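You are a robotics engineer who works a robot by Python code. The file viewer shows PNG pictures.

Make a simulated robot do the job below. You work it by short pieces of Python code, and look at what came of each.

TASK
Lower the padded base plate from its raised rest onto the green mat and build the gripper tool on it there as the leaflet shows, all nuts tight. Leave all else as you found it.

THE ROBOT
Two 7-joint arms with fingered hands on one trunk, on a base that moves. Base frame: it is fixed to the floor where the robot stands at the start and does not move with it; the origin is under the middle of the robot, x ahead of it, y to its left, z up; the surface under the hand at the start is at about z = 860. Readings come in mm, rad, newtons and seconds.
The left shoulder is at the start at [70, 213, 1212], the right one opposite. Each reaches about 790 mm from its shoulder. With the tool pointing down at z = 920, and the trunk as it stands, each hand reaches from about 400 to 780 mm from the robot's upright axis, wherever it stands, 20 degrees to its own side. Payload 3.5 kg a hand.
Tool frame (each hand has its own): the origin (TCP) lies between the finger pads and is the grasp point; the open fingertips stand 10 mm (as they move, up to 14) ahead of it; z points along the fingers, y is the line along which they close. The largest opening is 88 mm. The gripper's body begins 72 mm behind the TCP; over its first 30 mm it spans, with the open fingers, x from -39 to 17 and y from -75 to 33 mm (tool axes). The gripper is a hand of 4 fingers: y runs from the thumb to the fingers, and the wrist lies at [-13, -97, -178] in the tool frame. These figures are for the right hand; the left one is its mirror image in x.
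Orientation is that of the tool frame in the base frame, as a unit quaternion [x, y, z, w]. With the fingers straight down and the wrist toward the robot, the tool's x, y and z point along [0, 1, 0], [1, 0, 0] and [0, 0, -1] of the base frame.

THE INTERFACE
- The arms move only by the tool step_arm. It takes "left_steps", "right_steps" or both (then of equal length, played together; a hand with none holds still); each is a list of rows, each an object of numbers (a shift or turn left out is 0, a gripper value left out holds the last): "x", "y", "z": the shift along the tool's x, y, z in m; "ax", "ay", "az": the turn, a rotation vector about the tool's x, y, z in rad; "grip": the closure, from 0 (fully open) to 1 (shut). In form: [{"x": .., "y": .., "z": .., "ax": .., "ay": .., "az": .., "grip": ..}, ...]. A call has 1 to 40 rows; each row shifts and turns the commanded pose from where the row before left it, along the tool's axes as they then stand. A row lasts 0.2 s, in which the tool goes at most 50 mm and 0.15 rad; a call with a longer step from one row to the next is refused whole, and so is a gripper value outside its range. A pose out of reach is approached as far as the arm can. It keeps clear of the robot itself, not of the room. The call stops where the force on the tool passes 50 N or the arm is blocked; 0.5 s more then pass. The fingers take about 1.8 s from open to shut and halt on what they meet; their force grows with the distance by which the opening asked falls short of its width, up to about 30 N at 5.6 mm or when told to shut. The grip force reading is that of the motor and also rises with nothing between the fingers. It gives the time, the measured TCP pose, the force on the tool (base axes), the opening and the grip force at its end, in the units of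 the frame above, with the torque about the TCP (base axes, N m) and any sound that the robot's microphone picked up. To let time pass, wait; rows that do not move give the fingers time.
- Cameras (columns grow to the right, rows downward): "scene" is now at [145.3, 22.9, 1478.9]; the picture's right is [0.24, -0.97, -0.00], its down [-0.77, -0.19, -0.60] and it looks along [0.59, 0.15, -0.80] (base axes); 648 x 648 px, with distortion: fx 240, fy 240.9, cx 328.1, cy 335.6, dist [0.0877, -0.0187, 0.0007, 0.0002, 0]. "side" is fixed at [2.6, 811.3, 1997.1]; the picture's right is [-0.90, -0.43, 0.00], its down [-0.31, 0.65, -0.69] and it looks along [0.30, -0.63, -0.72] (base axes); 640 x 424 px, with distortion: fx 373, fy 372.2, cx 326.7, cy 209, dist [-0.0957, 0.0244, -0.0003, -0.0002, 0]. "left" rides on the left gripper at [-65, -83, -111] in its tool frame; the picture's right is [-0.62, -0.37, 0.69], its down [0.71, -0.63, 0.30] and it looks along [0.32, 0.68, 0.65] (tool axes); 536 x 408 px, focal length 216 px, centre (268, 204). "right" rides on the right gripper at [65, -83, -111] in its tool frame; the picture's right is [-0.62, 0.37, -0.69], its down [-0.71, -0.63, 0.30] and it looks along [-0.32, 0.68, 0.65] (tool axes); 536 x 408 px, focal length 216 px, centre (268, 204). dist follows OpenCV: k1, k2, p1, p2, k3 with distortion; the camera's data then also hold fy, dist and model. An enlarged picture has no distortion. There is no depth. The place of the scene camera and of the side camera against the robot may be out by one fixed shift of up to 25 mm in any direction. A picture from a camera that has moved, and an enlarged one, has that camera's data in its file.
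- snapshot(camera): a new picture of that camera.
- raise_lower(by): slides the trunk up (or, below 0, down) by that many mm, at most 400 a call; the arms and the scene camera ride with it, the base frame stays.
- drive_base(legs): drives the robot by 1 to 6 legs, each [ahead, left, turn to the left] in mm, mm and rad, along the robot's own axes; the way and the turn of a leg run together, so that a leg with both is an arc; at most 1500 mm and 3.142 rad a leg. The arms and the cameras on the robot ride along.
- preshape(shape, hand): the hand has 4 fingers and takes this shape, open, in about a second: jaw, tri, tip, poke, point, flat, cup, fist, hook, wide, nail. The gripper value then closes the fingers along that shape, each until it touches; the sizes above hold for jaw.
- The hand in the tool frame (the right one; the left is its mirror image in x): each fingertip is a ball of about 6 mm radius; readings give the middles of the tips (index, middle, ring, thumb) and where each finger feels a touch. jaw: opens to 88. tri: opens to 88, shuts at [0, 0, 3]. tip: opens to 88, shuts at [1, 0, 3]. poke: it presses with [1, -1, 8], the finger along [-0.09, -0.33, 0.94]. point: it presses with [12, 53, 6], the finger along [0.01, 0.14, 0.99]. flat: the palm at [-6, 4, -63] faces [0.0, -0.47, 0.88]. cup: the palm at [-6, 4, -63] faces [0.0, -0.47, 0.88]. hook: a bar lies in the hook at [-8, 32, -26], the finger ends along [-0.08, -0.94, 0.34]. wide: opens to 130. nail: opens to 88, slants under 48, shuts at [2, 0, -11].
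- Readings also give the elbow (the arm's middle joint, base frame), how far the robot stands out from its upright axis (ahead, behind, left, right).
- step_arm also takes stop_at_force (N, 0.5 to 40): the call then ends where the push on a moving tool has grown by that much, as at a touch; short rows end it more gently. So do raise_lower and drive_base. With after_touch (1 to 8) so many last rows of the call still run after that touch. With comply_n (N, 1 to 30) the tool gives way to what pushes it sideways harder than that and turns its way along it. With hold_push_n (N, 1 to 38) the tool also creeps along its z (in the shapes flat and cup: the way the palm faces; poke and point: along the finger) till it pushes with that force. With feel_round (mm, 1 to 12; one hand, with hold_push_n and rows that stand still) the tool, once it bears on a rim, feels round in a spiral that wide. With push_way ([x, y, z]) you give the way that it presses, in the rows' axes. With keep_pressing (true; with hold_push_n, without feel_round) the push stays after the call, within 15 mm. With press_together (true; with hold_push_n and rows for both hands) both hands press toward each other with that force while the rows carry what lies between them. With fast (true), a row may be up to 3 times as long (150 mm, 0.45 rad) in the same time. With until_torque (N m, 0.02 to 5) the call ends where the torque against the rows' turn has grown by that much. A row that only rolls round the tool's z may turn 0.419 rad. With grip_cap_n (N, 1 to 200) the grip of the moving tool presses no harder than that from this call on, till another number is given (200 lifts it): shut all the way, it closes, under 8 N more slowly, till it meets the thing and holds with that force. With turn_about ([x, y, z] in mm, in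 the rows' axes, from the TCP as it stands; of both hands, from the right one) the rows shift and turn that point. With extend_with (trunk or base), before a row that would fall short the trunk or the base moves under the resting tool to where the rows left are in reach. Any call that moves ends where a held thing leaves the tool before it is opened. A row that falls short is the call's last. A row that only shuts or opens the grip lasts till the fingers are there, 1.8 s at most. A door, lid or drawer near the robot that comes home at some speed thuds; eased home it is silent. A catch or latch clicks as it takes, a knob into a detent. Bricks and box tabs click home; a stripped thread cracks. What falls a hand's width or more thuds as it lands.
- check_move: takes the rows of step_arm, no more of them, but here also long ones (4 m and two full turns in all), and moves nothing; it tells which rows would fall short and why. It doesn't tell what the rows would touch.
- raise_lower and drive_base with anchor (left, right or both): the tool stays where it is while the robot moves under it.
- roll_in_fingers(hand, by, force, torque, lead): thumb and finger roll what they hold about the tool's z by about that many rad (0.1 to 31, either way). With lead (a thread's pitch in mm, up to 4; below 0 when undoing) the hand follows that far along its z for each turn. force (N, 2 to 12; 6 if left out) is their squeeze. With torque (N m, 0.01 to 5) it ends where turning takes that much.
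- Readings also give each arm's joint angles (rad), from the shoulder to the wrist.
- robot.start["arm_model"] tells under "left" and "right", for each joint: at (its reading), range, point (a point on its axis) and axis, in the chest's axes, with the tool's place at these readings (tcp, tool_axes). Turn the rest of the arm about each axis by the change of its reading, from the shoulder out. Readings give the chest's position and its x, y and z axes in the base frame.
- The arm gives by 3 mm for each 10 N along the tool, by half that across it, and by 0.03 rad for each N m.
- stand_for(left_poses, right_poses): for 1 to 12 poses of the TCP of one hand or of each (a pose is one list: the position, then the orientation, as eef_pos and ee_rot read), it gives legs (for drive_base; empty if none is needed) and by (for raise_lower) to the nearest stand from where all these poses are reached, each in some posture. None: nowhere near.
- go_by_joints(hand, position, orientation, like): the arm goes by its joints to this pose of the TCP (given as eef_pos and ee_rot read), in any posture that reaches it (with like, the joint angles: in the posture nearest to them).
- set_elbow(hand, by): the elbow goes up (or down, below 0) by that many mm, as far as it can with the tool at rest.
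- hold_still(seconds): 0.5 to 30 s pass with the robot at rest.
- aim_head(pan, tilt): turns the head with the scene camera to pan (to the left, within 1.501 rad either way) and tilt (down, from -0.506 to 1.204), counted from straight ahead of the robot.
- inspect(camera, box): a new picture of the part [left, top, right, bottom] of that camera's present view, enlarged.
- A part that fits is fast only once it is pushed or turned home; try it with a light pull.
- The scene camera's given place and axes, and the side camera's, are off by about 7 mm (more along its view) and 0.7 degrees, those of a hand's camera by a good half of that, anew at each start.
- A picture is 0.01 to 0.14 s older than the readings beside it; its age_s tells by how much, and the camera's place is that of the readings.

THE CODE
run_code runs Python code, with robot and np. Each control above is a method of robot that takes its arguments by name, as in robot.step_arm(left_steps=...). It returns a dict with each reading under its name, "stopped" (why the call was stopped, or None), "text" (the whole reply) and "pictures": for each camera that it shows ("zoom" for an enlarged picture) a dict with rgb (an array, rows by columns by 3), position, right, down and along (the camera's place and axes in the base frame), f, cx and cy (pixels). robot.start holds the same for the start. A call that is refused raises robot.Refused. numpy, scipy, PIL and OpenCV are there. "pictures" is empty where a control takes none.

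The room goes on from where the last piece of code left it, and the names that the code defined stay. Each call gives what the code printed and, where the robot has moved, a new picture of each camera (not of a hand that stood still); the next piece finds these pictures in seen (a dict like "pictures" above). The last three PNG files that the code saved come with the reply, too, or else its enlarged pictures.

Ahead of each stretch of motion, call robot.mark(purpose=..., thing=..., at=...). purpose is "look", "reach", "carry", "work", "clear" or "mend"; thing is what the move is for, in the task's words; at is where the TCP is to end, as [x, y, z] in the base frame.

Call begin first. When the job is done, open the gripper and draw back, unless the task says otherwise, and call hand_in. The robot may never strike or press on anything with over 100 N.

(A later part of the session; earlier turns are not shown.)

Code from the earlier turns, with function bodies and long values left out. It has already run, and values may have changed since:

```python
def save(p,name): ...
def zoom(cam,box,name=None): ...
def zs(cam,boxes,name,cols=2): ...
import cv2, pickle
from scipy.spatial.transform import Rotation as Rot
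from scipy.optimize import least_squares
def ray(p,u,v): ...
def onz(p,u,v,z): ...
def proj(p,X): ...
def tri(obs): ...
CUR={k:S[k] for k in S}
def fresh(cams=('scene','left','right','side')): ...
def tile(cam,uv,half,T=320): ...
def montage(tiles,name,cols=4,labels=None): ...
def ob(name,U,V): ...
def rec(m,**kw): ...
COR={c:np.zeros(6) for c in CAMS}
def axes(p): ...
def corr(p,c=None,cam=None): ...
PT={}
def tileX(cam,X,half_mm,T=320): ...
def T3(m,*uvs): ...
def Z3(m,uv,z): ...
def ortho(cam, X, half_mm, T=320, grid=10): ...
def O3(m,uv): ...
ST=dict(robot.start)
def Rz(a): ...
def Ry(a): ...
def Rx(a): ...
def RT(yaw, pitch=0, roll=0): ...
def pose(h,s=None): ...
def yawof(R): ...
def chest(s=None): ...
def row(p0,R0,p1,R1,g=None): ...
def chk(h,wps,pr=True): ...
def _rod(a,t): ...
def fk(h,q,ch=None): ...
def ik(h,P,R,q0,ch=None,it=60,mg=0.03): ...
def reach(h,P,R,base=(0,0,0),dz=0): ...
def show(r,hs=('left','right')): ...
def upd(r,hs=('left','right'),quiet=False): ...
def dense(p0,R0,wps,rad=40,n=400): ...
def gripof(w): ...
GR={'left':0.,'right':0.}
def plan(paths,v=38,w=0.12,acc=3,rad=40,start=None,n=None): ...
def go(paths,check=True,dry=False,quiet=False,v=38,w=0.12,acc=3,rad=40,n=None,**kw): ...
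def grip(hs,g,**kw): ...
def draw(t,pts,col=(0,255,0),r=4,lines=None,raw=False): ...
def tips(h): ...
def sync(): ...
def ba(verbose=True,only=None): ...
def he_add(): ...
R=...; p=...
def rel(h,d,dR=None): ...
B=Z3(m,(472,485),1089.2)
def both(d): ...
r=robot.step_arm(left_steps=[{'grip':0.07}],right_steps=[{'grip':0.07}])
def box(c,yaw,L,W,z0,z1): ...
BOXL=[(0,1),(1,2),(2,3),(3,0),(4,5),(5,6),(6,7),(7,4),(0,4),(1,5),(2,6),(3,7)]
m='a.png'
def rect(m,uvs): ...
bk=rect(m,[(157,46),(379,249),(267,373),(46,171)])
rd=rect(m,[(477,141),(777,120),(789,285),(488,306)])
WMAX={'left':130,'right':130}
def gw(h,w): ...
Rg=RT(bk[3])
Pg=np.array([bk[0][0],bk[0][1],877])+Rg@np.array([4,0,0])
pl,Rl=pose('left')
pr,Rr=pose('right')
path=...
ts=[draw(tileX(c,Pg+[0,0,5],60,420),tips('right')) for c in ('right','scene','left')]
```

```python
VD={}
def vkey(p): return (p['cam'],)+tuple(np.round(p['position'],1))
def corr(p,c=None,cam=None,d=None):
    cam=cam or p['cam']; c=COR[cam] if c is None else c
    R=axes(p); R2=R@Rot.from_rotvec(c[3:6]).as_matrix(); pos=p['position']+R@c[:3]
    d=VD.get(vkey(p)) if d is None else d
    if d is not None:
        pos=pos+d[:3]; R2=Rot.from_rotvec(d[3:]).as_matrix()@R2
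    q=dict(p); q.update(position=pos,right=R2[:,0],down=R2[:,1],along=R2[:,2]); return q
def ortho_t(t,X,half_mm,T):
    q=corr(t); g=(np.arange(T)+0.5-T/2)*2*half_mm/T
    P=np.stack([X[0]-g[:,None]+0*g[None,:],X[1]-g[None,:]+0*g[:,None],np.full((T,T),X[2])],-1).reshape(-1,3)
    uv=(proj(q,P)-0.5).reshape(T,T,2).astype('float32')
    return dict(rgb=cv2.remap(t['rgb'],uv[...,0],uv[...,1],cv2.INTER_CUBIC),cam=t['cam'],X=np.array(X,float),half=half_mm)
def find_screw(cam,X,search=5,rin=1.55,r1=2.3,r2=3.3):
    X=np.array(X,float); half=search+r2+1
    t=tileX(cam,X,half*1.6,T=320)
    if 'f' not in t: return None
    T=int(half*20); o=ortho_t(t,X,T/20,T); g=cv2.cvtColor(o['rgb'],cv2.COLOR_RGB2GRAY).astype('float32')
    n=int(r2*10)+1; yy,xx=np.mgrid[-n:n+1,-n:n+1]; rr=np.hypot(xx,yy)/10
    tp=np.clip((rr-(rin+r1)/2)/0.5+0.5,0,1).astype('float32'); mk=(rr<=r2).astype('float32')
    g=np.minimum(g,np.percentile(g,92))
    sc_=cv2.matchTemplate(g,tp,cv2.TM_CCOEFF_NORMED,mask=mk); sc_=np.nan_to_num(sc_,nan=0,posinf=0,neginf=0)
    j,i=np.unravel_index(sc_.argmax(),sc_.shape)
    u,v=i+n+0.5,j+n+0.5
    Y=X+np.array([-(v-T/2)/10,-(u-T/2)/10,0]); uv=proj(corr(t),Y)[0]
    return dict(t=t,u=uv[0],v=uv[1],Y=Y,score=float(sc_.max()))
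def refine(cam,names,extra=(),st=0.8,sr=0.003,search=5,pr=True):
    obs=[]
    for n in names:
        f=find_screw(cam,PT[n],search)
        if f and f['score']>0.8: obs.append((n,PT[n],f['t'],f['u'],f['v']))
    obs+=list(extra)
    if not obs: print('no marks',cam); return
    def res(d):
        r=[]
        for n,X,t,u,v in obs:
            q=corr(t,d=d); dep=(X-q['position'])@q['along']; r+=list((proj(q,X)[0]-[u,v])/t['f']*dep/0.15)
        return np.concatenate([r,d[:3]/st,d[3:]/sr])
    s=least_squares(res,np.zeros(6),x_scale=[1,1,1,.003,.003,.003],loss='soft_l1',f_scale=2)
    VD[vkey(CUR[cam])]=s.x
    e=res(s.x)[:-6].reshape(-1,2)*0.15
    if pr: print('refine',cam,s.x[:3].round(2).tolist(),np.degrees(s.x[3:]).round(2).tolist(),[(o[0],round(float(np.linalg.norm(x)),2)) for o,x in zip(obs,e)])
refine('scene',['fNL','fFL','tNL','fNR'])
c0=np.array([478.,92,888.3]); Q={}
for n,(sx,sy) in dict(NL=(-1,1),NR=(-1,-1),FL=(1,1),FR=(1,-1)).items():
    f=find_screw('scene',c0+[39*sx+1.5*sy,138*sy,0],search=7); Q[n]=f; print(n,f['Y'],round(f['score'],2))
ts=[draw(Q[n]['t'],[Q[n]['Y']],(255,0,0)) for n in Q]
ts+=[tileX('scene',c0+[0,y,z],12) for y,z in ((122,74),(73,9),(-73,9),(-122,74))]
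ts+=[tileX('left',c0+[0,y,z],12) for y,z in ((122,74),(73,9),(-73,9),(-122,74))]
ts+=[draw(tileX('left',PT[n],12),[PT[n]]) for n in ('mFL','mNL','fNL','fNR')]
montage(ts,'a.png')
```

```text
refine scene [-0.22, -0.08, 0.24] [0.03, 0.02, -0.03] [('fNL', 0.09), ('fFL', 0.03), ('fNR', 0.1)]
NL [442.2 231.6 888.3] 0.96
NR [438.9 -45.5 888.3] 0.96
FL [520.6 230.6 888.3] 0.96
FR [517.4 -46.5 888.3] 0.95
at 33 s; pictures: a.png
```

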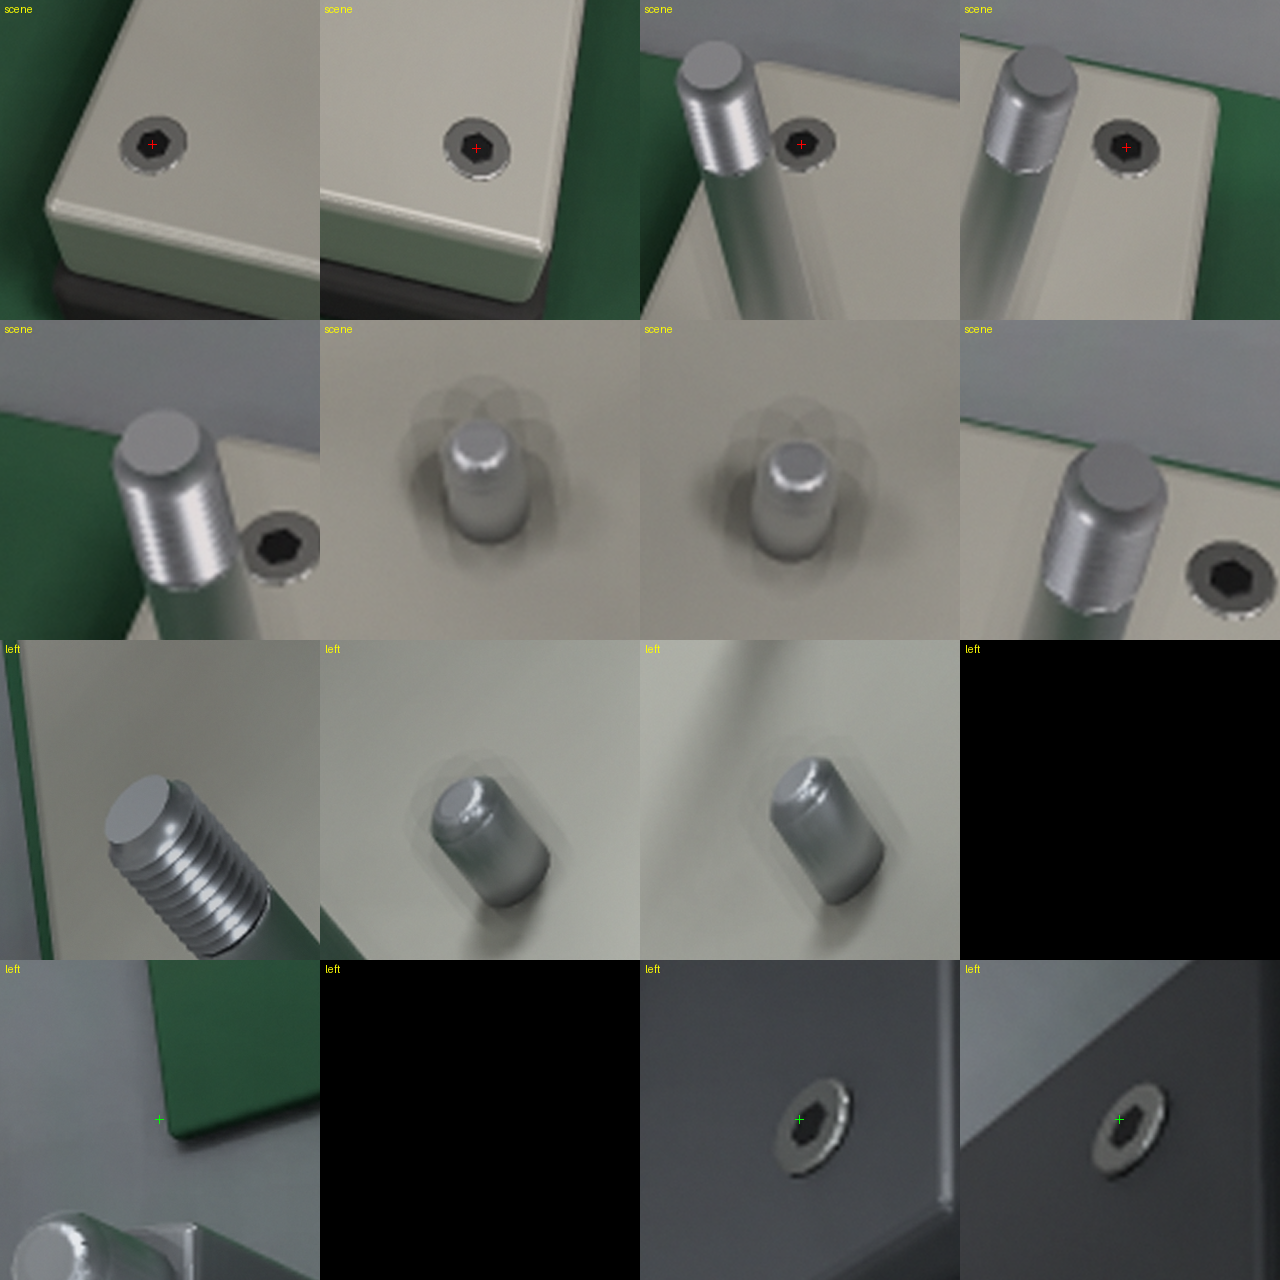

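```python
m='a.png'
ex=[('mFL',PT['mFL'])+ob(m,177,1137),('fNL',PT['fNL'])+ob(m,810,1125),('fNR',PT['fNR'])+ob(m,1128,1127)]
refine('left',[],extra=ex)
print('studL',T3(m,(161,441),(137,809)),'pin+73',T3(m,(479,440),(459,802)),'pin-73',T3(m,(798,460),(795,782)))
for n,(sx,sy) in dict(NL=(-1,1),FL=(1,1),NR=(-1,-1),FR=(1,-1)).items():
    f=find_screw('left',onz(corr(Q[n]['t']),Q[n]['u'],Q[n]['v'],890.7),search=5)
    if f: print(n,round(f['score'],2),tri([(corr(Q[n]['t']),Q[n]['u'],Q[n]['v']),(corr(f['t']),f['u'],f['v'])]))
for z in (890,890.7):
    P={n:onz(corr(Q[n]['t']),Q[n]['u'],Q[n]['v'],z) for n in Q}
    print(z,sum(P.values())/4,np.linalg.norm(P['NL']-P['NR']),Z3(m,(161,441),z+74.3),Z3(m,(1120,476),z+74.3),Z3(m,(479,440),z+9),Z3(m,(798,460),z+9))
```

```text
refine left [1.23, -1.69, 0.01] [0.02, -0.01, -0.01] [('mFL', 0.18), ('fNL', 0.32), ('fNR', 0.13)]
studL (array([480.2, 214.4, 964.3]), [0.0, 0.0]) pin+73 (array([479.9, 165.4, 899.9]), [0.0, 0.0]) pin-73 (array([478.3,  19.4, 899.7]), [0.0, 0.0])
NL 0.95 (array([441.6, 230.8, 890.2]), [0.2, 0.2])
FL 0.95 (array([519.5, 229.8, 890.4]), [0.1, 0.1])
NR 0.96 (array([438.5, -45.4, 889.7]), [0.4, 0.4])
FR 0.95 (array([516.6, -46.4, 889.9]), [0.2, 0.2])
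890 [478.8  92.3 890. ] 276.22305681190505 [480.2 214.4 964.3] [477.1 -29.8 964.3] [480.4 165.7 899. ] [478.7  19.4 899. ]
890.7 [478.4  92.2 890.7] 275.89454729440587 [479.7 214.1 965. ] [476.7 -29.7 965. ] [480.  165.5 899.7] [478.3  19.4 899.7]
at 33 s; pictures: 337_zoom.png, 338_zoom.png, 339_zoom.png
```

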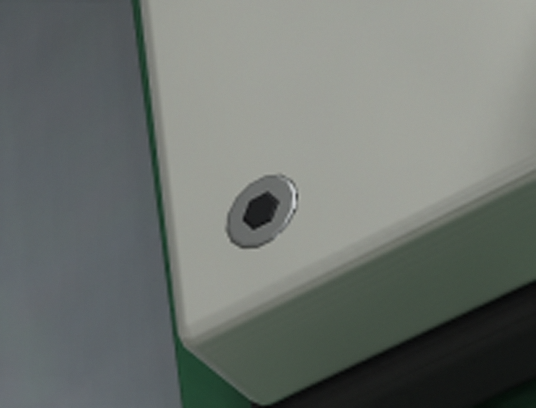

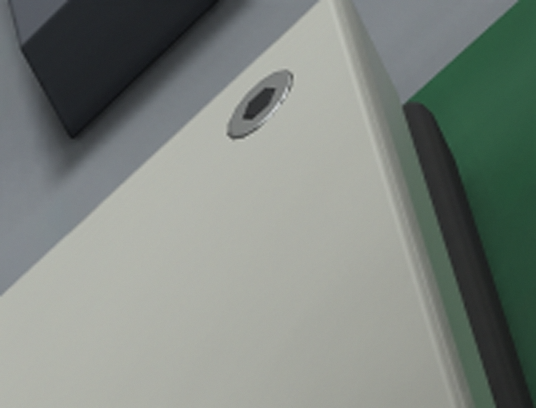

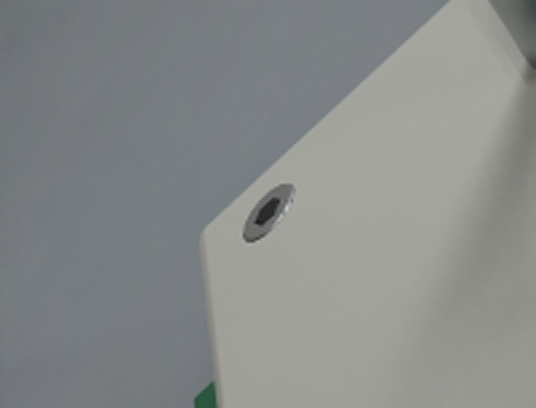

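```python
PC=np.array([478.8,92.3,890.0]); PYAW=-0.67
def PL(y,z=0,x=0): return PC+Rz(PYAW)@np.array([x,y,z],float)
def setplate():
    for n,(sx,sy) in dict(NL=(-1,1),NR=(-1,-1),FL=(1,1),FR=(1,-1)).items(): PT['q'+n]=PL(138*sy,0.1,39.1*sx)
setplate()
def close(h,cap,g=1.0,wait=2,**kw):
    r=robot.step_arm(**{h+'_steps':[{'grip':g}]+[{'x':0}]*wait},grip_cap_n=cap,**kw); GR[h]=g
    return upd(r,(h,))
r=close('right',16)
assert 34<ST['right_grip_width']<43
Rt=RT(PYAW); Pt=PL(-47,9+5+17)+Rt@np.array([4,0,0])
robot.mark(purpose='carry',thing='black block',at=(Pt-[0,0,14]).tolist())
p,R=pose('right')
go({'right':[(p+[0,0,55],R,None,25),((560,45,940),RT(-8),None,50),(Pt+[0,0,16],Rt,None,12),(Pt,Rt)]},v=32)
sync(); he_add()
refine('left',['qNL','qFL','qNR','qFR','fNL','fNR']); refine('right',['qNL','qFL','qNR','qFR','fNL','fNR']); refine('scene',['qNL','qFL','qNR','qFR','fNL','fFL','tNL'])
B=box(PL(-47),PYAW,72,40,904,928)
ts=[draw(draw(tileX(c,PL(-47,20),55,420),B,lines=BOXL),[PL(-21,9),PL(-73,9)],(255,0,0)) for c in ('right','scene','left')]
ts+=[tileX(c,PL(-47,20),55,420) for c in ('right','scene','left')]
montage(ts,'a.png',cols=3)
```

```text
t=35.3 stopped=None
 right p=[638.1 -79.  877.3] yaw=-42.10 zax=[-0.0012, -0.0071, -1.0] F=[0.7, 0.0, -0.5] M=[-0.03, 0.01, 0.02] w=33.4 gf=15.9
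  [left_mean force] [0.04, 0.0, -0.02]
  [right_mean force] [0.08, 0.11, -0.07]
  [right_touch] [[6.1, 18.2, 3.0], [-8.3, 17.7, 2.2], [-22.5, 16.9, -0.7], [0.6, -22.1, 1.9]]
  [right joints allow a turn about the tool's z of] [0.0, -2.094]
Traceback (most recent call last):
  File "code32", line 11, in <module>
    assert 34<ST['right_grip_width']<43
           ^^^^^^^^^^^^^^^^^^^^^^^^^^^^
AssertionError
at 35 s; pictures: scene, right, side
```

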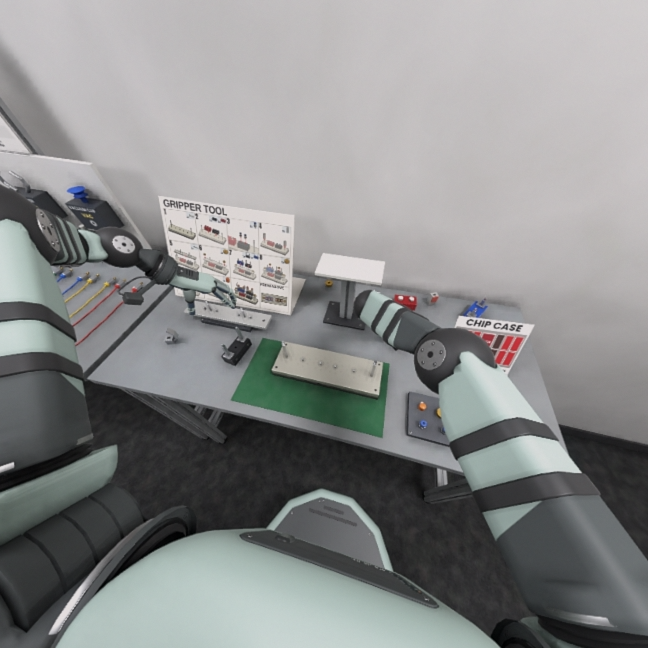

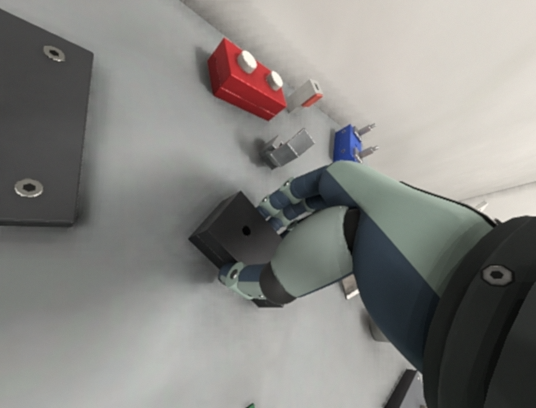

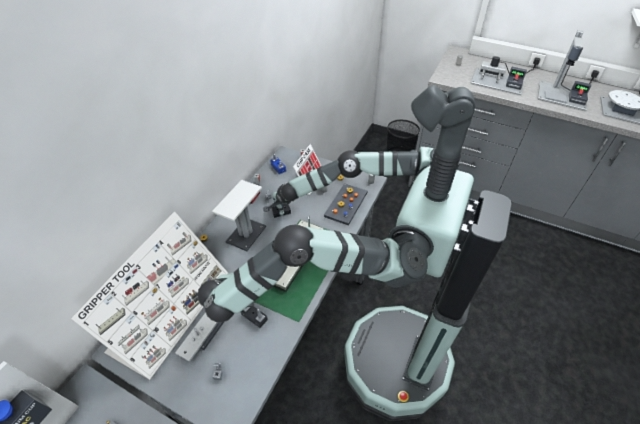

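```python
Rt=RT(PYAW); Pt=PL(-47,9+5+17)+Rt@np.array([4,2.2,0])
robot.mark(purpose='carry',thing='black block',at=(Pt-[0,0,14]).tolist())
p,R=pose('right')
go({'right':[(p+[0,0,55],R,None,25),((560,45,940),RT(-8),None,50),(Pt+[0,0,16],Rt,None,12),(Pt,Rt)]},v=32)
sync(); he_add()
QN=['qNL','qFL','qNR','qFR']
refine('left',QN+['fNL','fNR']); refine('right',QN+['fNL','fNR']); refine('scene',QN+['fNL','fFL','tNL'])
B=box(PL(-47),PYAW,72,40,904,928)
ts=[draw(draw(tileX(c,PL(-47,20),55,420),B,lines=BOXL),[PL(-21,9),PL(-73,9)],(255,0,0)) for c in ('right','scene','left')]
ts+=[tileX(c,PL(-47,20),55,420) for c in ('right','scene','left')]
montage(ts,'a.png',cols=3)
```

```text
t=38.9 stopped=None
 right p=[480.4  49.4 922.6] yaw=-0.97 zax=[0.0015, 0.0099, -0.9999] F=[-0.4, 0.0, -1.0] M=[0.07, -0.01, -0.01] w=32.6 gf=15.9
  [right_touch] [[4.8, 18.4, 2.6], [-8.9, 18.0, 3.2], [-22.6, 17.1, -0.4], [0.5, -22.4, 1.8]]
  [right joints allow a turn about the tool's z of] [0.349, -3.142]
refine left [0.82, -0.78, 1.09] [0.05, 0.04, -0.03] [('qNL', 0.17), ('qFL', 0.02), ('qNR', 0.06), ('fNL', 0.22), ('fNR', 0.11)]
refine right [2.66, -0.53, -0.78] [0.01, -0.06, 0.0] [('qFL', 0.01), ('qNR', 0.06), ('fNL', 0.04), ('fNR', 0.08)]
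refine scene [-0.11, 0.06, -0.04] [0.01, 0.01, -0.02] [('qNL', 0.03), ('qFL', 0.04), ('qNR', 0.02), ('fNL', 0.05), ('fFL', 0.02)]
at 39 s; pictures: scene, right, side, a.png
```

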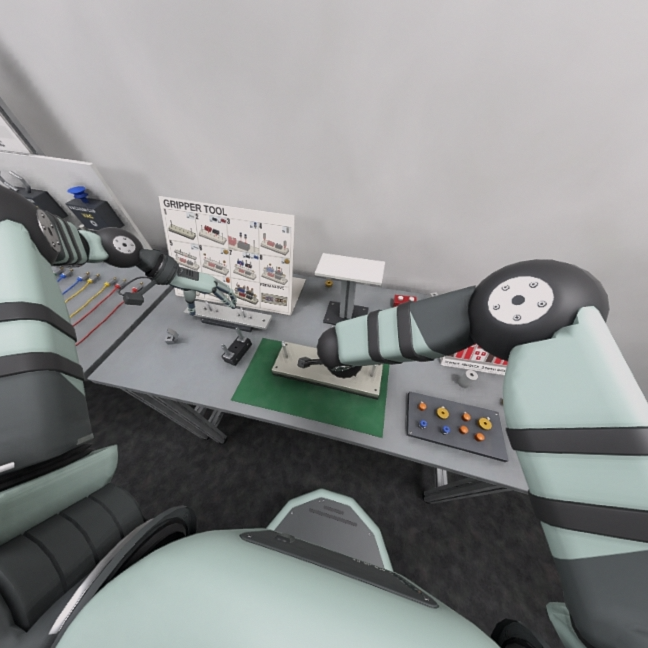

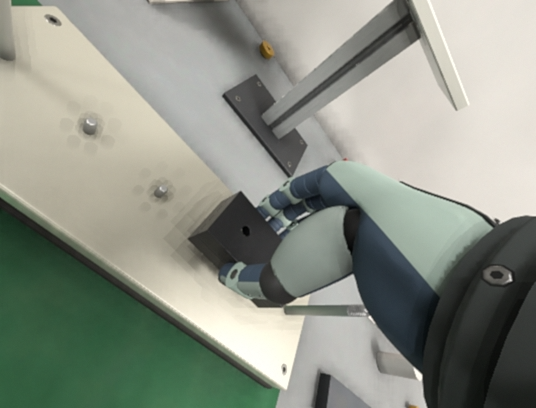

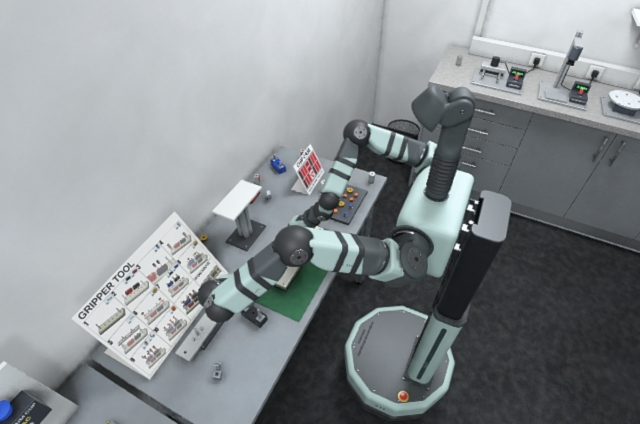

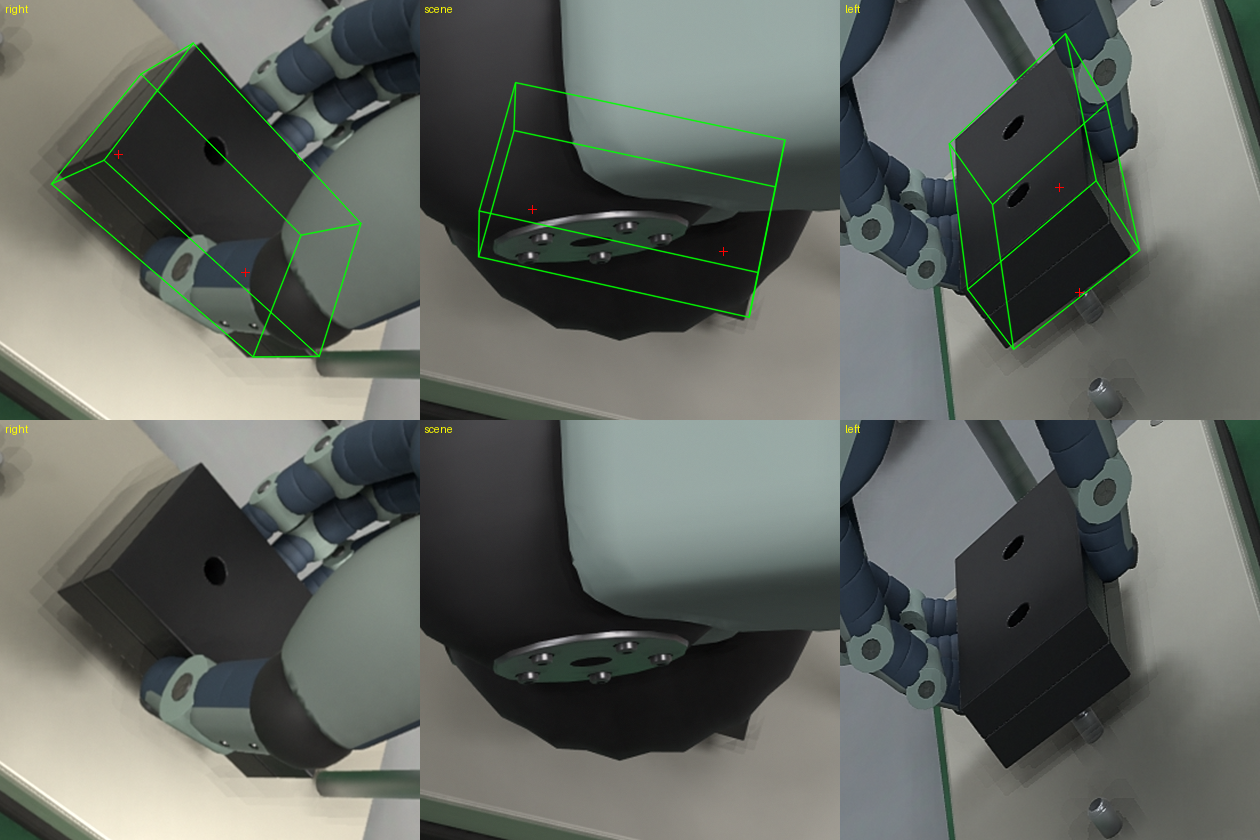

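```python
def fit(m,items,c0,yaw0,tilt=0.05,pr=True):
    O=[(np.array(l,float),)+ob(m,*uv) for l,uv in items]; O=[(l,corr(t),u,v) for l,t,u,v in O]
    def RR(x): return Rot.from_rotvec([x[3],x[4],0]).as_matrix()@Rz(yaw0+np.degrees(x[5]))
    def res(x):
        R=RR(x); r=[]
        for l,q,u,v in O:
            X=c0+x[:3]+R@l; r+=list((proj(q,X)[0]-[u,v])/q['f']*((X-q['position'])@q['along'])/0.25)
        return np.concatenate([r,x[:3]/10,x[3:5]/tilt,x[5:]/0.2])
    s=least_squares(res,np.zeros(6),x_scale=[1,1,1,.02,.02,.02],loss='soft_l1',f_scale=2)
    x=s.x; e=np.linalg.norm(res(x)[:-6].reshape(-1,2),axis=1)*0.25
    if pr: print('fit c',(c0+x[:3]).round(2).tolist(),'d',x[:3].round(2).tolist(),'tilt',np.degrees(x[3:5]).round(2).tolist(),'yaw',round(yaw0+np.degrees(x[5]),2),'res',e.round(1))
    return c0+x[:3],RR(x)
c,Rb=fit('a.png',[((20,36,24),(202,463)),((-20,36,24),(110,568)),((-20,36,0),(58,592)),((-20,-36,0),(247,777)),((0,16,24),(215.5,571)),
 ((20,-36,24),(955,559)),((20,36,24),(960,708)),((-20,36,24),(1088,607)),((-20,36,0),(1130,674)),((20,36,0),(1006,768)),((0,16,24),(1018,615)),((0,-16,24),(1013,547)),((-20,-36,0),(744,740))],PL(-47,14),PYAW)
```

```text
fit c [478.71, 45.5, 904.27] d [0.46, 0.2, 0.27] tilt [1.19, -0.27] yaw -3.33 res [0.7 0.4 0.6 0.5 0.3 0.5 0.3 0.5 0.6 0.6 0.2 0.1 0.4]
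at 39 s; pictures: none, as the robot has not moved
```

```python
def aligned(h,c,Rb,ct,Rt):
    p,R=pose(h); D=Rt@Rb.T
    return ct+D@(p-c),D@R
robot.mark(purpose='carry',thing='black block',at=(Pt-[0,0,14]).tolist())
p1,R1=aligned('right',c,Rb,PL(-47,11.5),Rz(PYAW))
r=go({'right':[(p1,R1,None,1),(p1-[0,0,13.5],R1)]},v=2.5,w=0.025,acc=1,check=False,stop_at_force=7)
print('target z',p1[2]-11.5)
def look_block(yc,z0,L=72,W=40,H=24,cams=('right','left'),half=55):
    sync(); he_add()
    for c in cams: refine(c,QN+['fNL','fNR'])
    B=box(PL(yc),PYAW,L,W,z0,z0+H)
    montage([draw(tileX(c,PL(yc,z0-890+H/2),half,420),B,lines=BOXL) for c in cams]+[tileX(c,PL(yc,z0-890+H/2),half,420) for c in cams],'a.png',cols=len(cams))
look_block(-47,890)
```

```text
t=41.0 stopped=None
 right p=[480.1  49.  907.7] yaw=1.78 zax=[-0.0025, -0.0198, -0.9998] F=[0.5, 0.3, 4.3] M=[-0.01, -0.02, 0.02] w=32.8 gf=15.8
  [right_touch] [[5.6, 17.9, 2.3], [-9.3, 17.5, 1.9], [-22.6, 16.8, -0.3], [1.0, -22.6, 1.9]]
  [right joints allow a turn about the tool's z of] [0.349, -2.967]
target z 908.23837999737
refine right [1.59, -0.22, -1.36] [0.03, 0.02, -0.0] [('qNR', 0.08), ('fNL', 0.07), ('fNR', 0.13)]
refine left [0.8, -0.88, 0.91] [0.05, 0.04, -0.01] [('qNL', 0.14), ('qFL', 0.04), ('qNR', 0.11), ('qFR', 0.21), ('fNL', 0.15), ('fNR', 0.17)]
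at 41 s; pictures: scene, right, side, a.png
```

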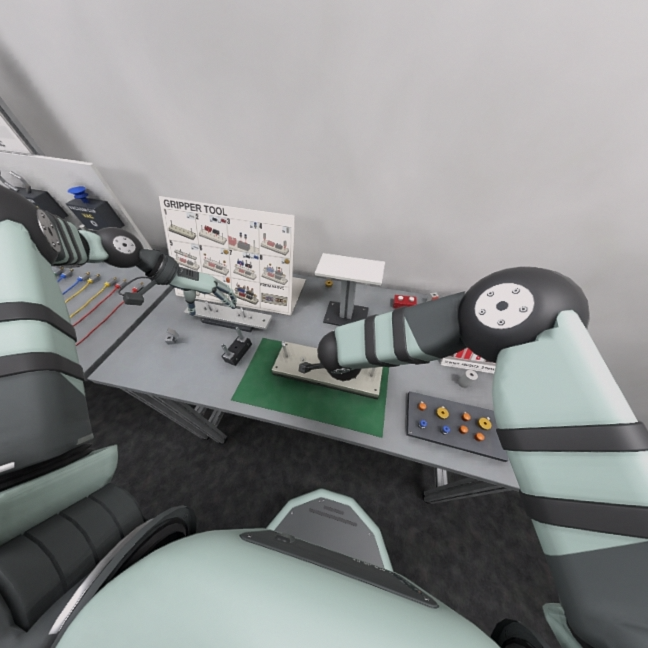

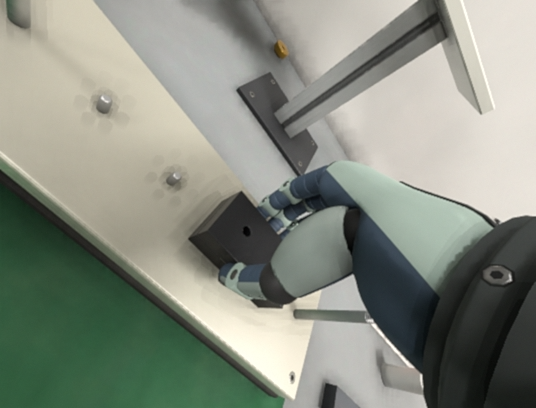

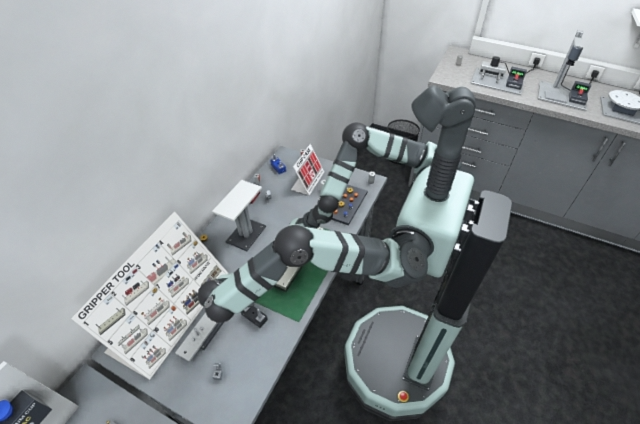

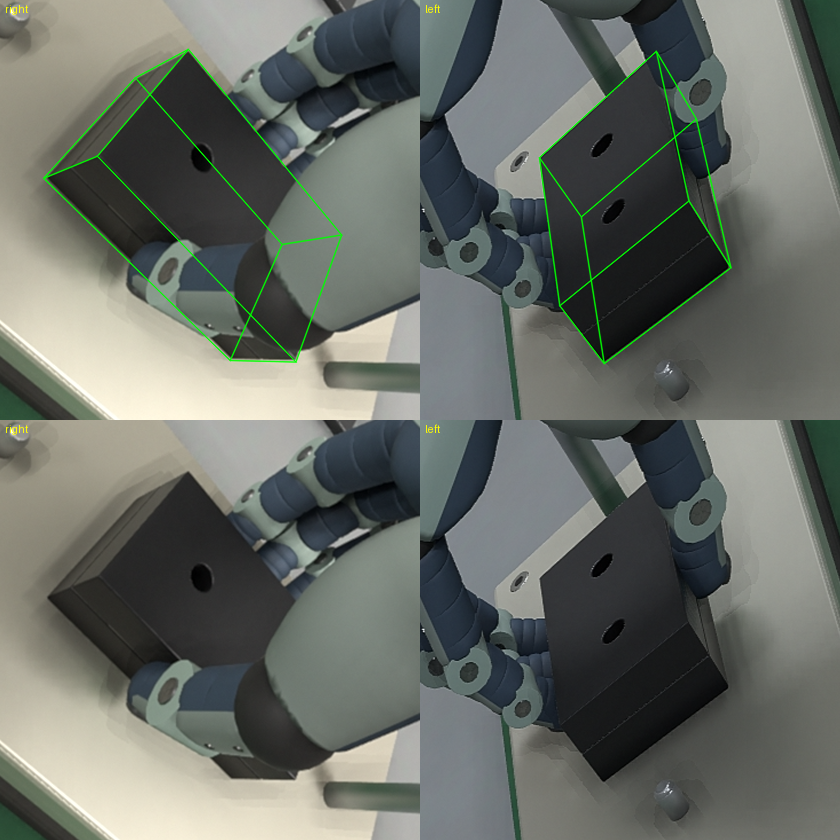

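```python
def opn(h,w,**kw):
    g=gw(h,w); r=robot.step_arm(**{h+'_steps':[{'grip':g}]},**kw); GR[h]=g
    return upd(r,(h,),quiet=True)
def drive(dx,dy,dth=0,**kw):
    x,y,th=ST['robot x, y, heading']; d=Rz(-np.degrees(th))@np.array([dx,dy,0.])
    r=robot.drive_base(legs=[[float(d[0]),float(d[1]),float(dth)]],**kw); upd(r); print('base',ST['robot x, y, heading'],'trunk',ST['trunk travel left (down, up)'])
robot.mark(purpose='clear',thing='black block',at=[480,49,960])
opn('right',58)
p,R=pose('right')
robot.mark(purpose='reach',thing='red block',at=[795,-102,880])
go({'right':[(p+[0,0,65],R,None,35),((600,-60,985),RT(3),None,60),((695,-165,958),RT(4))]},v=36)
drive(100,40)
sync(); he_add()
refine('scene',QN+['fNL','fFL','fFR','fNR','tNL'],st=3,sr=0.006)
refine('right',['fNR','fFR'],st=2)
B=box(rd[0],rd[3],71.7,39.6,860.5,888)
montage([draw(tileX(c,rd[0]-[0,0,10],70,420),B,lines=BOXL) for c in ('right','scene','left')],'a.png',cols=3)
```

```text
t=46.1 stopped=None
 right p=[ 695.8 -165.2  954. ] yaw=3.97 zax=[-0.0002, 0.0057, -1.0] F=[-0.1, -0.4, -0.3] M=[-0.02, -0.02, 0.01] w=56.9 gf=0.0
  [right joints allow a turn about the tool's z of] [0.698, -0.873]
t=48.0 stopped=None
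 left p=[ 602.4  437.6 1020. ] yaw=-59.98 zax=[0.0024, -0.0014, -1.0] F=[0.3, 0.0, 0.1] M=[0.0, -0.01, 0.0] w=86.3 gf=0.1
 right p=[ 795.4 -124.3  954.2] yaw=3.97 zax=[-0.0002, 0.0057, -1.0] F=[-0.7, -0.5, 0.0] M=[-0.05, 0.01, 0.01] w=56.9 gf=0.2
base [101.8, 42.5, 0.0] trunk [-776.0, 64.0]
refine scene [0.16, 0.83, -0.02] [-0.05, -0.01, -0.02] [('qNL', 0.05), ('qFL', 0.06), ('qNR', 0.05), ('qFR', 0.12), ('fNL', 0.05), ('fFL', 0.05), ('fFR', 0.12), ('fNR', 0.16)]
no marks right
at 48 s; pictures: scene, right, left, side, a.png
```

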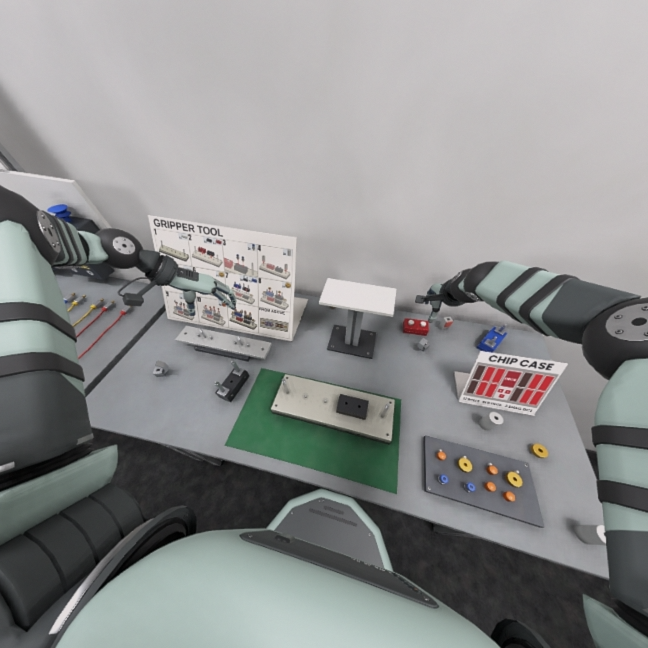

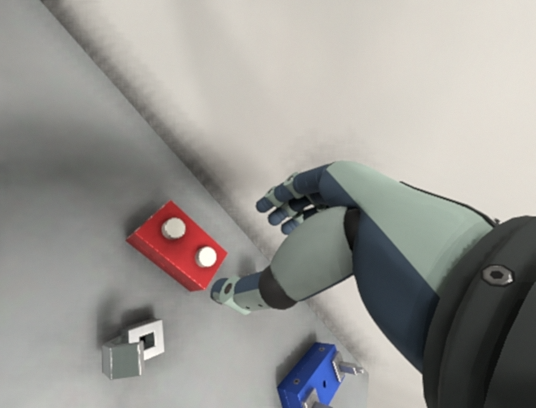

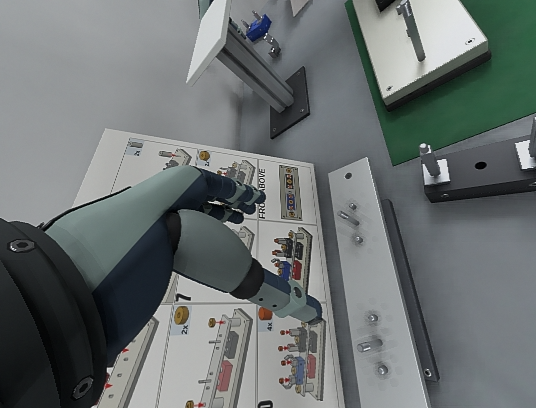

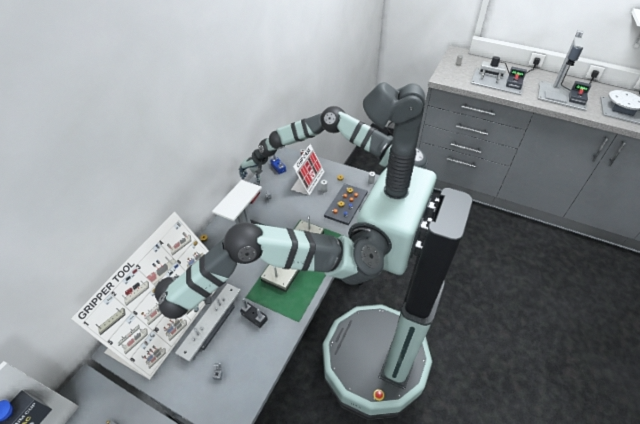

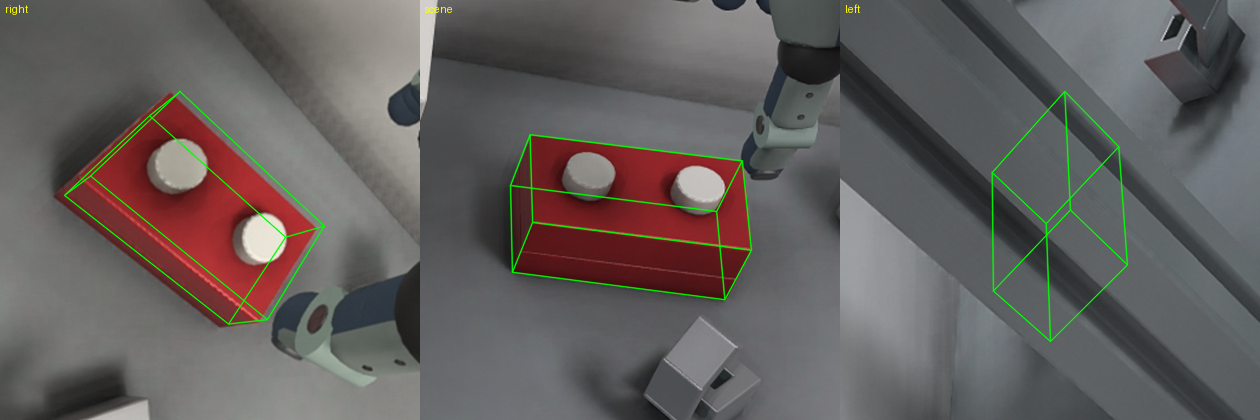

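```python
Rg=RT(rd[3]); Pg=np.array([rd[0][0],rd[0][1],880.5])+Rg@np.array([4,0,0])
go({'right':[(Pg+[0,-4,30],Rg,None,20),(Pg,Rg)]},v=24)
r=close('right',16)
print(r['right_touch'])
```

```text
t=49.8 stopped=None
 right p=[ 795.4 -100.4  880.3] yaw=3.89 zax=[-0.0013, -0.0043, -1.0] F=[0.0, 0.1, -0.2] M=[-0.03, -0.03, -0.03] w=56.9 gf=0.1
  [right joints allow a turn about the tool's z of] [0.524, -0.698]
t=51.6 stopped=None
 right p=[ 795.6 -100.5  880.6] yaw=3.89 zax=[-0.0013, -0.0043, -1.0] F=[-0.2, 0.0, -0.6] M=[0.01, 0.02, -0.02] w=32.2 gf=16.0
  [left_mean force] [0.1, 0.06, 0.02]
  [right_mean force] [0.03, 0.01, -0.06]
  [right_touch] [[5.1, 19.7, 3.2], [-9.2, 17.7, 2.7], [-22.9, 17.4, 0.5], [0.6, -20.9, 2.7]]
  [right joints allow a turn about the tool's z of] [0.524, -0.698]
[[5.1, 19.7, 3.2], [-9.2, 17.7, 2.7], [-22.9, 17.4, 0.5], [0.6, -20.9, 2.7]]
at 52 s; pictures: scene, right, side
```

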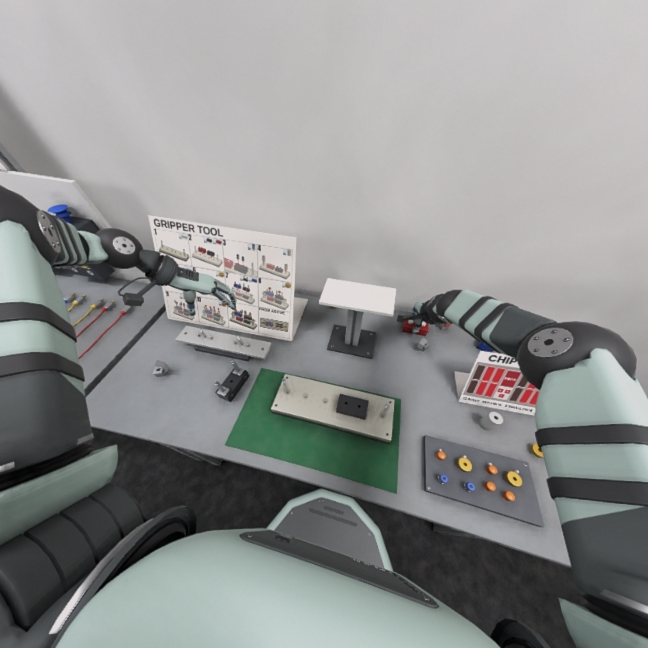

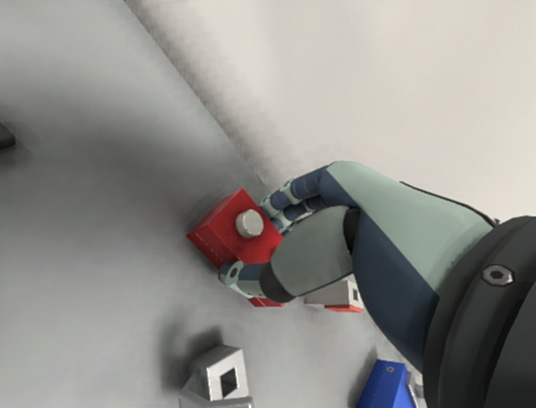

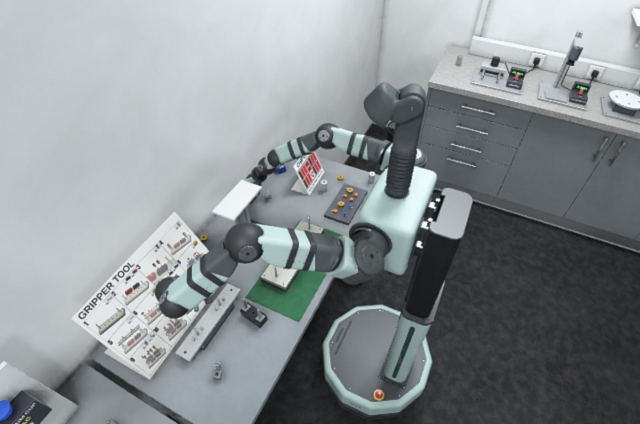

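```python
Rt=RT(PYAW+2.3); Pt=PL(47,9+5+20)+Rt@np.array([5,1.2,0])
robot.mark(purpose='carry',thing='red block',at=(Pt-[0,0,14]).tolist())
p,R=pose('right')
go({'right':[(p+[-2,-18,78],R,None,35),((590,-110,965),R,None,70),((Pt[0]+96,Pt[1],945),Rt)]},v=38)
drive(-96,0)
go({'right':[(Pt,Rt)]},v=12,acc=2)
sync(); he_add()
for c in ('left','right'): refine(c,QN+['fNL','fNR'])
ts=[tileX(c,PL(47,25),55,560) for c in ('right','left')]
montage(ts,'a.png',cols=2)
```

```text
t=55.4 stopped=None
 right p=[574.5 142.6 946.6] yaw=1.62 zax=[-0.0043, 0.0014, -1.0] F=[0.6, -0.1, -1.4] M=[0.01, 0.0, -0.05] w=30.8 gf=15.9
  [right_touch] [[3.8, 19.1, 2.5], [-9.8, 18.1, 3.3], [-22.8, 18.2, 0.1], [-1.2, -21.5, 2.6]]
  [right joints allow a turn about the tool's z of] [0.175, -2.793]
t=57.1 stopped=None
 left p=[ 504.1  437.6 1019.7] yaw=-59.98 zax=[0.0039, 0.001, -1.0] F=[-0.1, 0.5, 0.0] M=[-0.01, -0.02, 0.02] w=86.3 gf=0.1
 right p=[478.1 143.1 945.3] yaw=1.70 zax=[-0.0014, 0.0014, -1.0] F=[0.1, -0.5, -2.6] M=[0.02, 0.03, -0.02] w=30.7 gf=16.0
  [right_touch] [[5.2, 18.8, 3.3], [-8.5, 18.0, 2.8], [-23.4, 17.5, -0.1], [-1.5, -21.2, 2.8]]
base [2.5, 39.8, -0.004] trunk [-776.0, 64.0]
t=58.3 stopped=None
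 right p=[480.  143.7 922.7] yaw=1.70 zax=[-0.0014, 0.0014, -1.0] F=[0.1, 0.3, -1.9] M=[0.01, 0.02, 0.02] w=30.7 gf=16.2
  [right_touch] [[4.7, 18.6, 2.7], [-8.6, 18.1, 3.0], [-23.3, 17.0, 0.1], [0.4, -21.7, 3.3]]
  [right joints allow a turn about the tool's z of] [0.349, -2.618]
refine left [1.58, -0.71, 0.35] [0.11, -0.0, -0.06] [('qNL', 0.12), ('qFL', 0.07), ('qFR', 0.07), ('fNL', 0.19), ('fNR', 0.23)]
refine right [2.12, -0.65, -0.74] [0.15, 0.07, 0.06] [('qNL', 0.05), ('qFL', 0.13), ('qFR', 0.06), ('fNL', 0.06)]
at 58 s; pictures: scene, right, left, side, a.png
```

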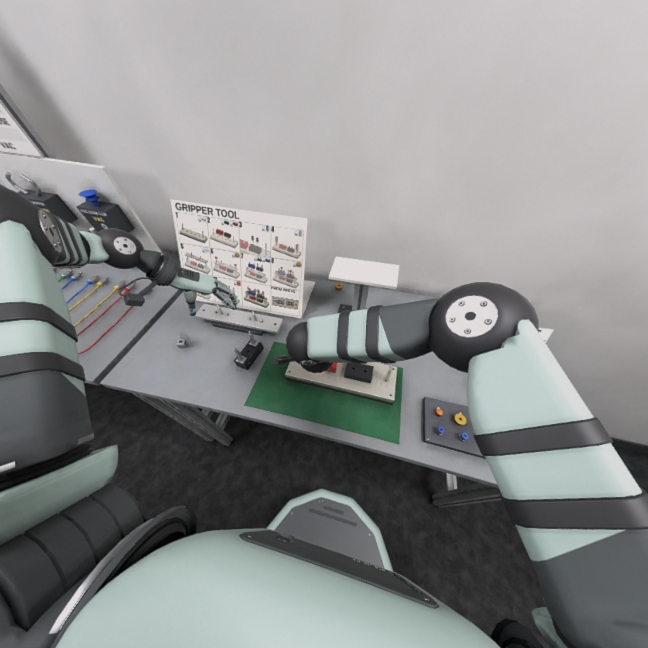

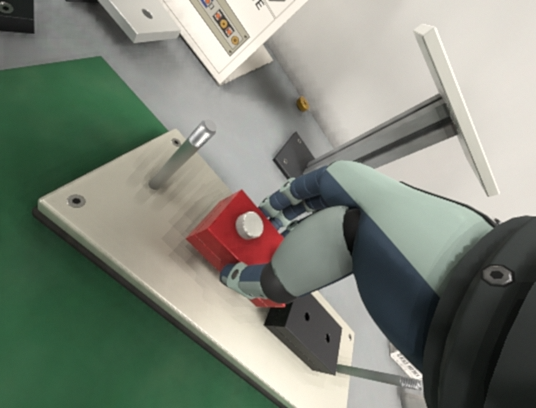

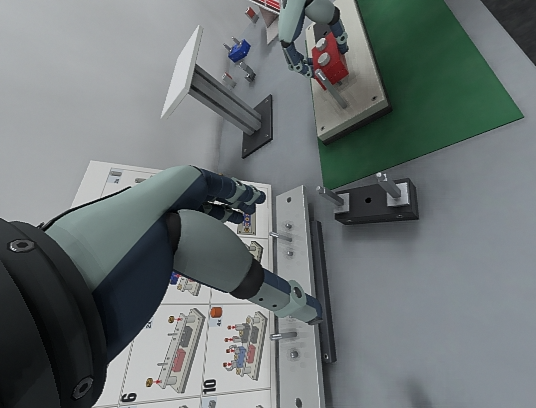

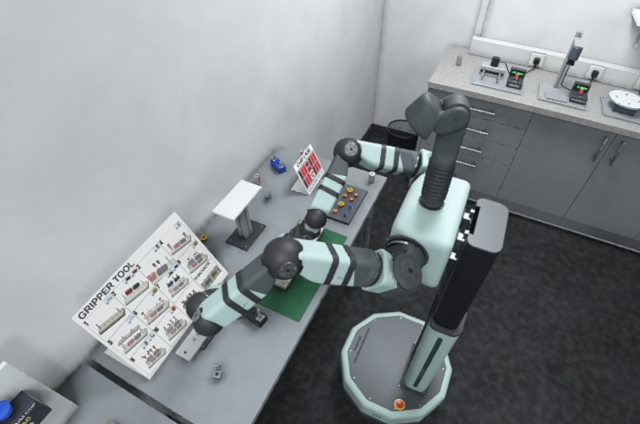

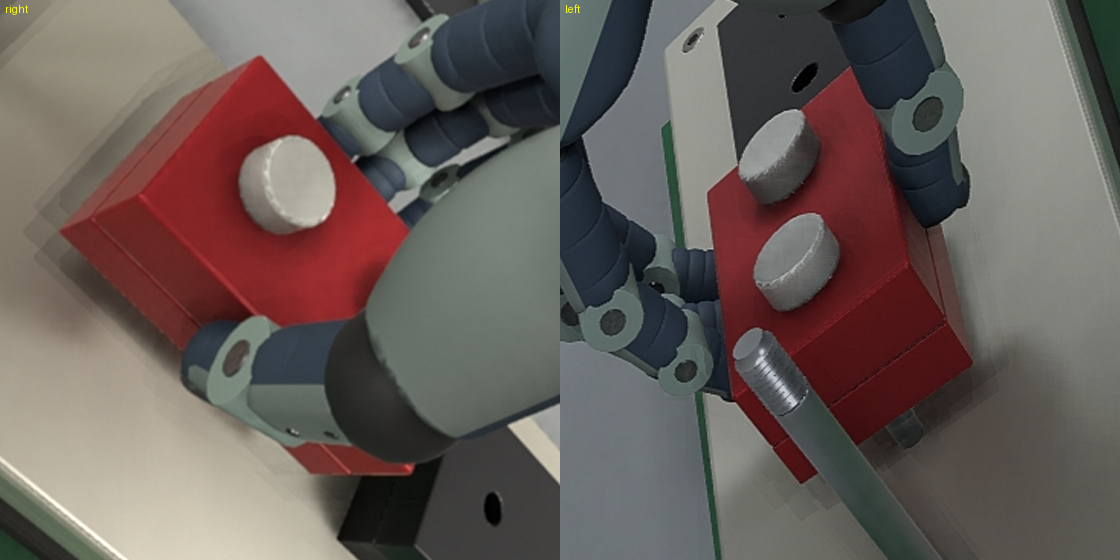

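```python
a,b,H=19.8,35.7,27.6
c,Rb=fit('a.png',[((a,b,H),(261,55)),((-a,b,H),(140,193)),((-a,b,0),(60,232)),((-a,-b,0),(311,474)),((-a,-b,H),(413,474)),
 ((a,-b,H),(708,192)),((a,b,H),(734,400)),((-a,b,H),(909,263)),((-a,b,0),(973,364)),((a,b,0),(802,484)),((-a,-b,H),(850,67))],PL(47,13),PYAW)
assert np.linalg.norm(c[:2]-PL(47)[:2])<4
p1,R1=aligned('right',c,Rb,PL(47,11),Rz(PYAW))
r=go({'right':[(p1,R1,None,1),(p1-[0,0,13],R1)]},v=2.5,w=0.025,acc=1,check=False,stop_at_force=7)
print('target z',p1[2]-11)
look_block(47,890,71.4,39.6,27.6)
```

```text
fit c [479.76, 140.52, 904.32] d [0.41, 1.22, 1.32] tilt [0.25, 0.04] yaw -0.45 res [0.3 0.6 0.3 0.1 0.2 0.7 0.4 0.3 0.1 0.2 3.7]
t=60.1 stopped=None
 right p=[480.4 142.1 909.3] yaw=1.30 zax=[0.0, 0.0, -1.0] F=[0.4, 0.7, 2.5] M=[-0.03, 0.01, 0.0] w=30.8 gf=15.8
  [right_touch] [[5.5, 19.1, 2.5], [-9.0, 18.2, 3.5], [-22.3, 18.4, 0.4], [-0.3, -22.2, 2.6]]
  [right joints allow a turn about the tool's z of] [0.349, -2.618]
target z 908.3694952107148
refine right [1.39, -0.6, -1.25] [0.13, 0.08, 0.07] [('qNL', 0.02), ('qFL', 0.04), ('qFR', 0.04), ('fNL', 0.04)]
refine left [1.58, -0.15, 0.49] [0.05, 0.06, -0.06] [('qNL', 0.08), ('qFL', 0.08), ('fNL', 0.15), ('fNR', 0.16)]
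at 60 s; pictures: scene, right, side, a.png
```

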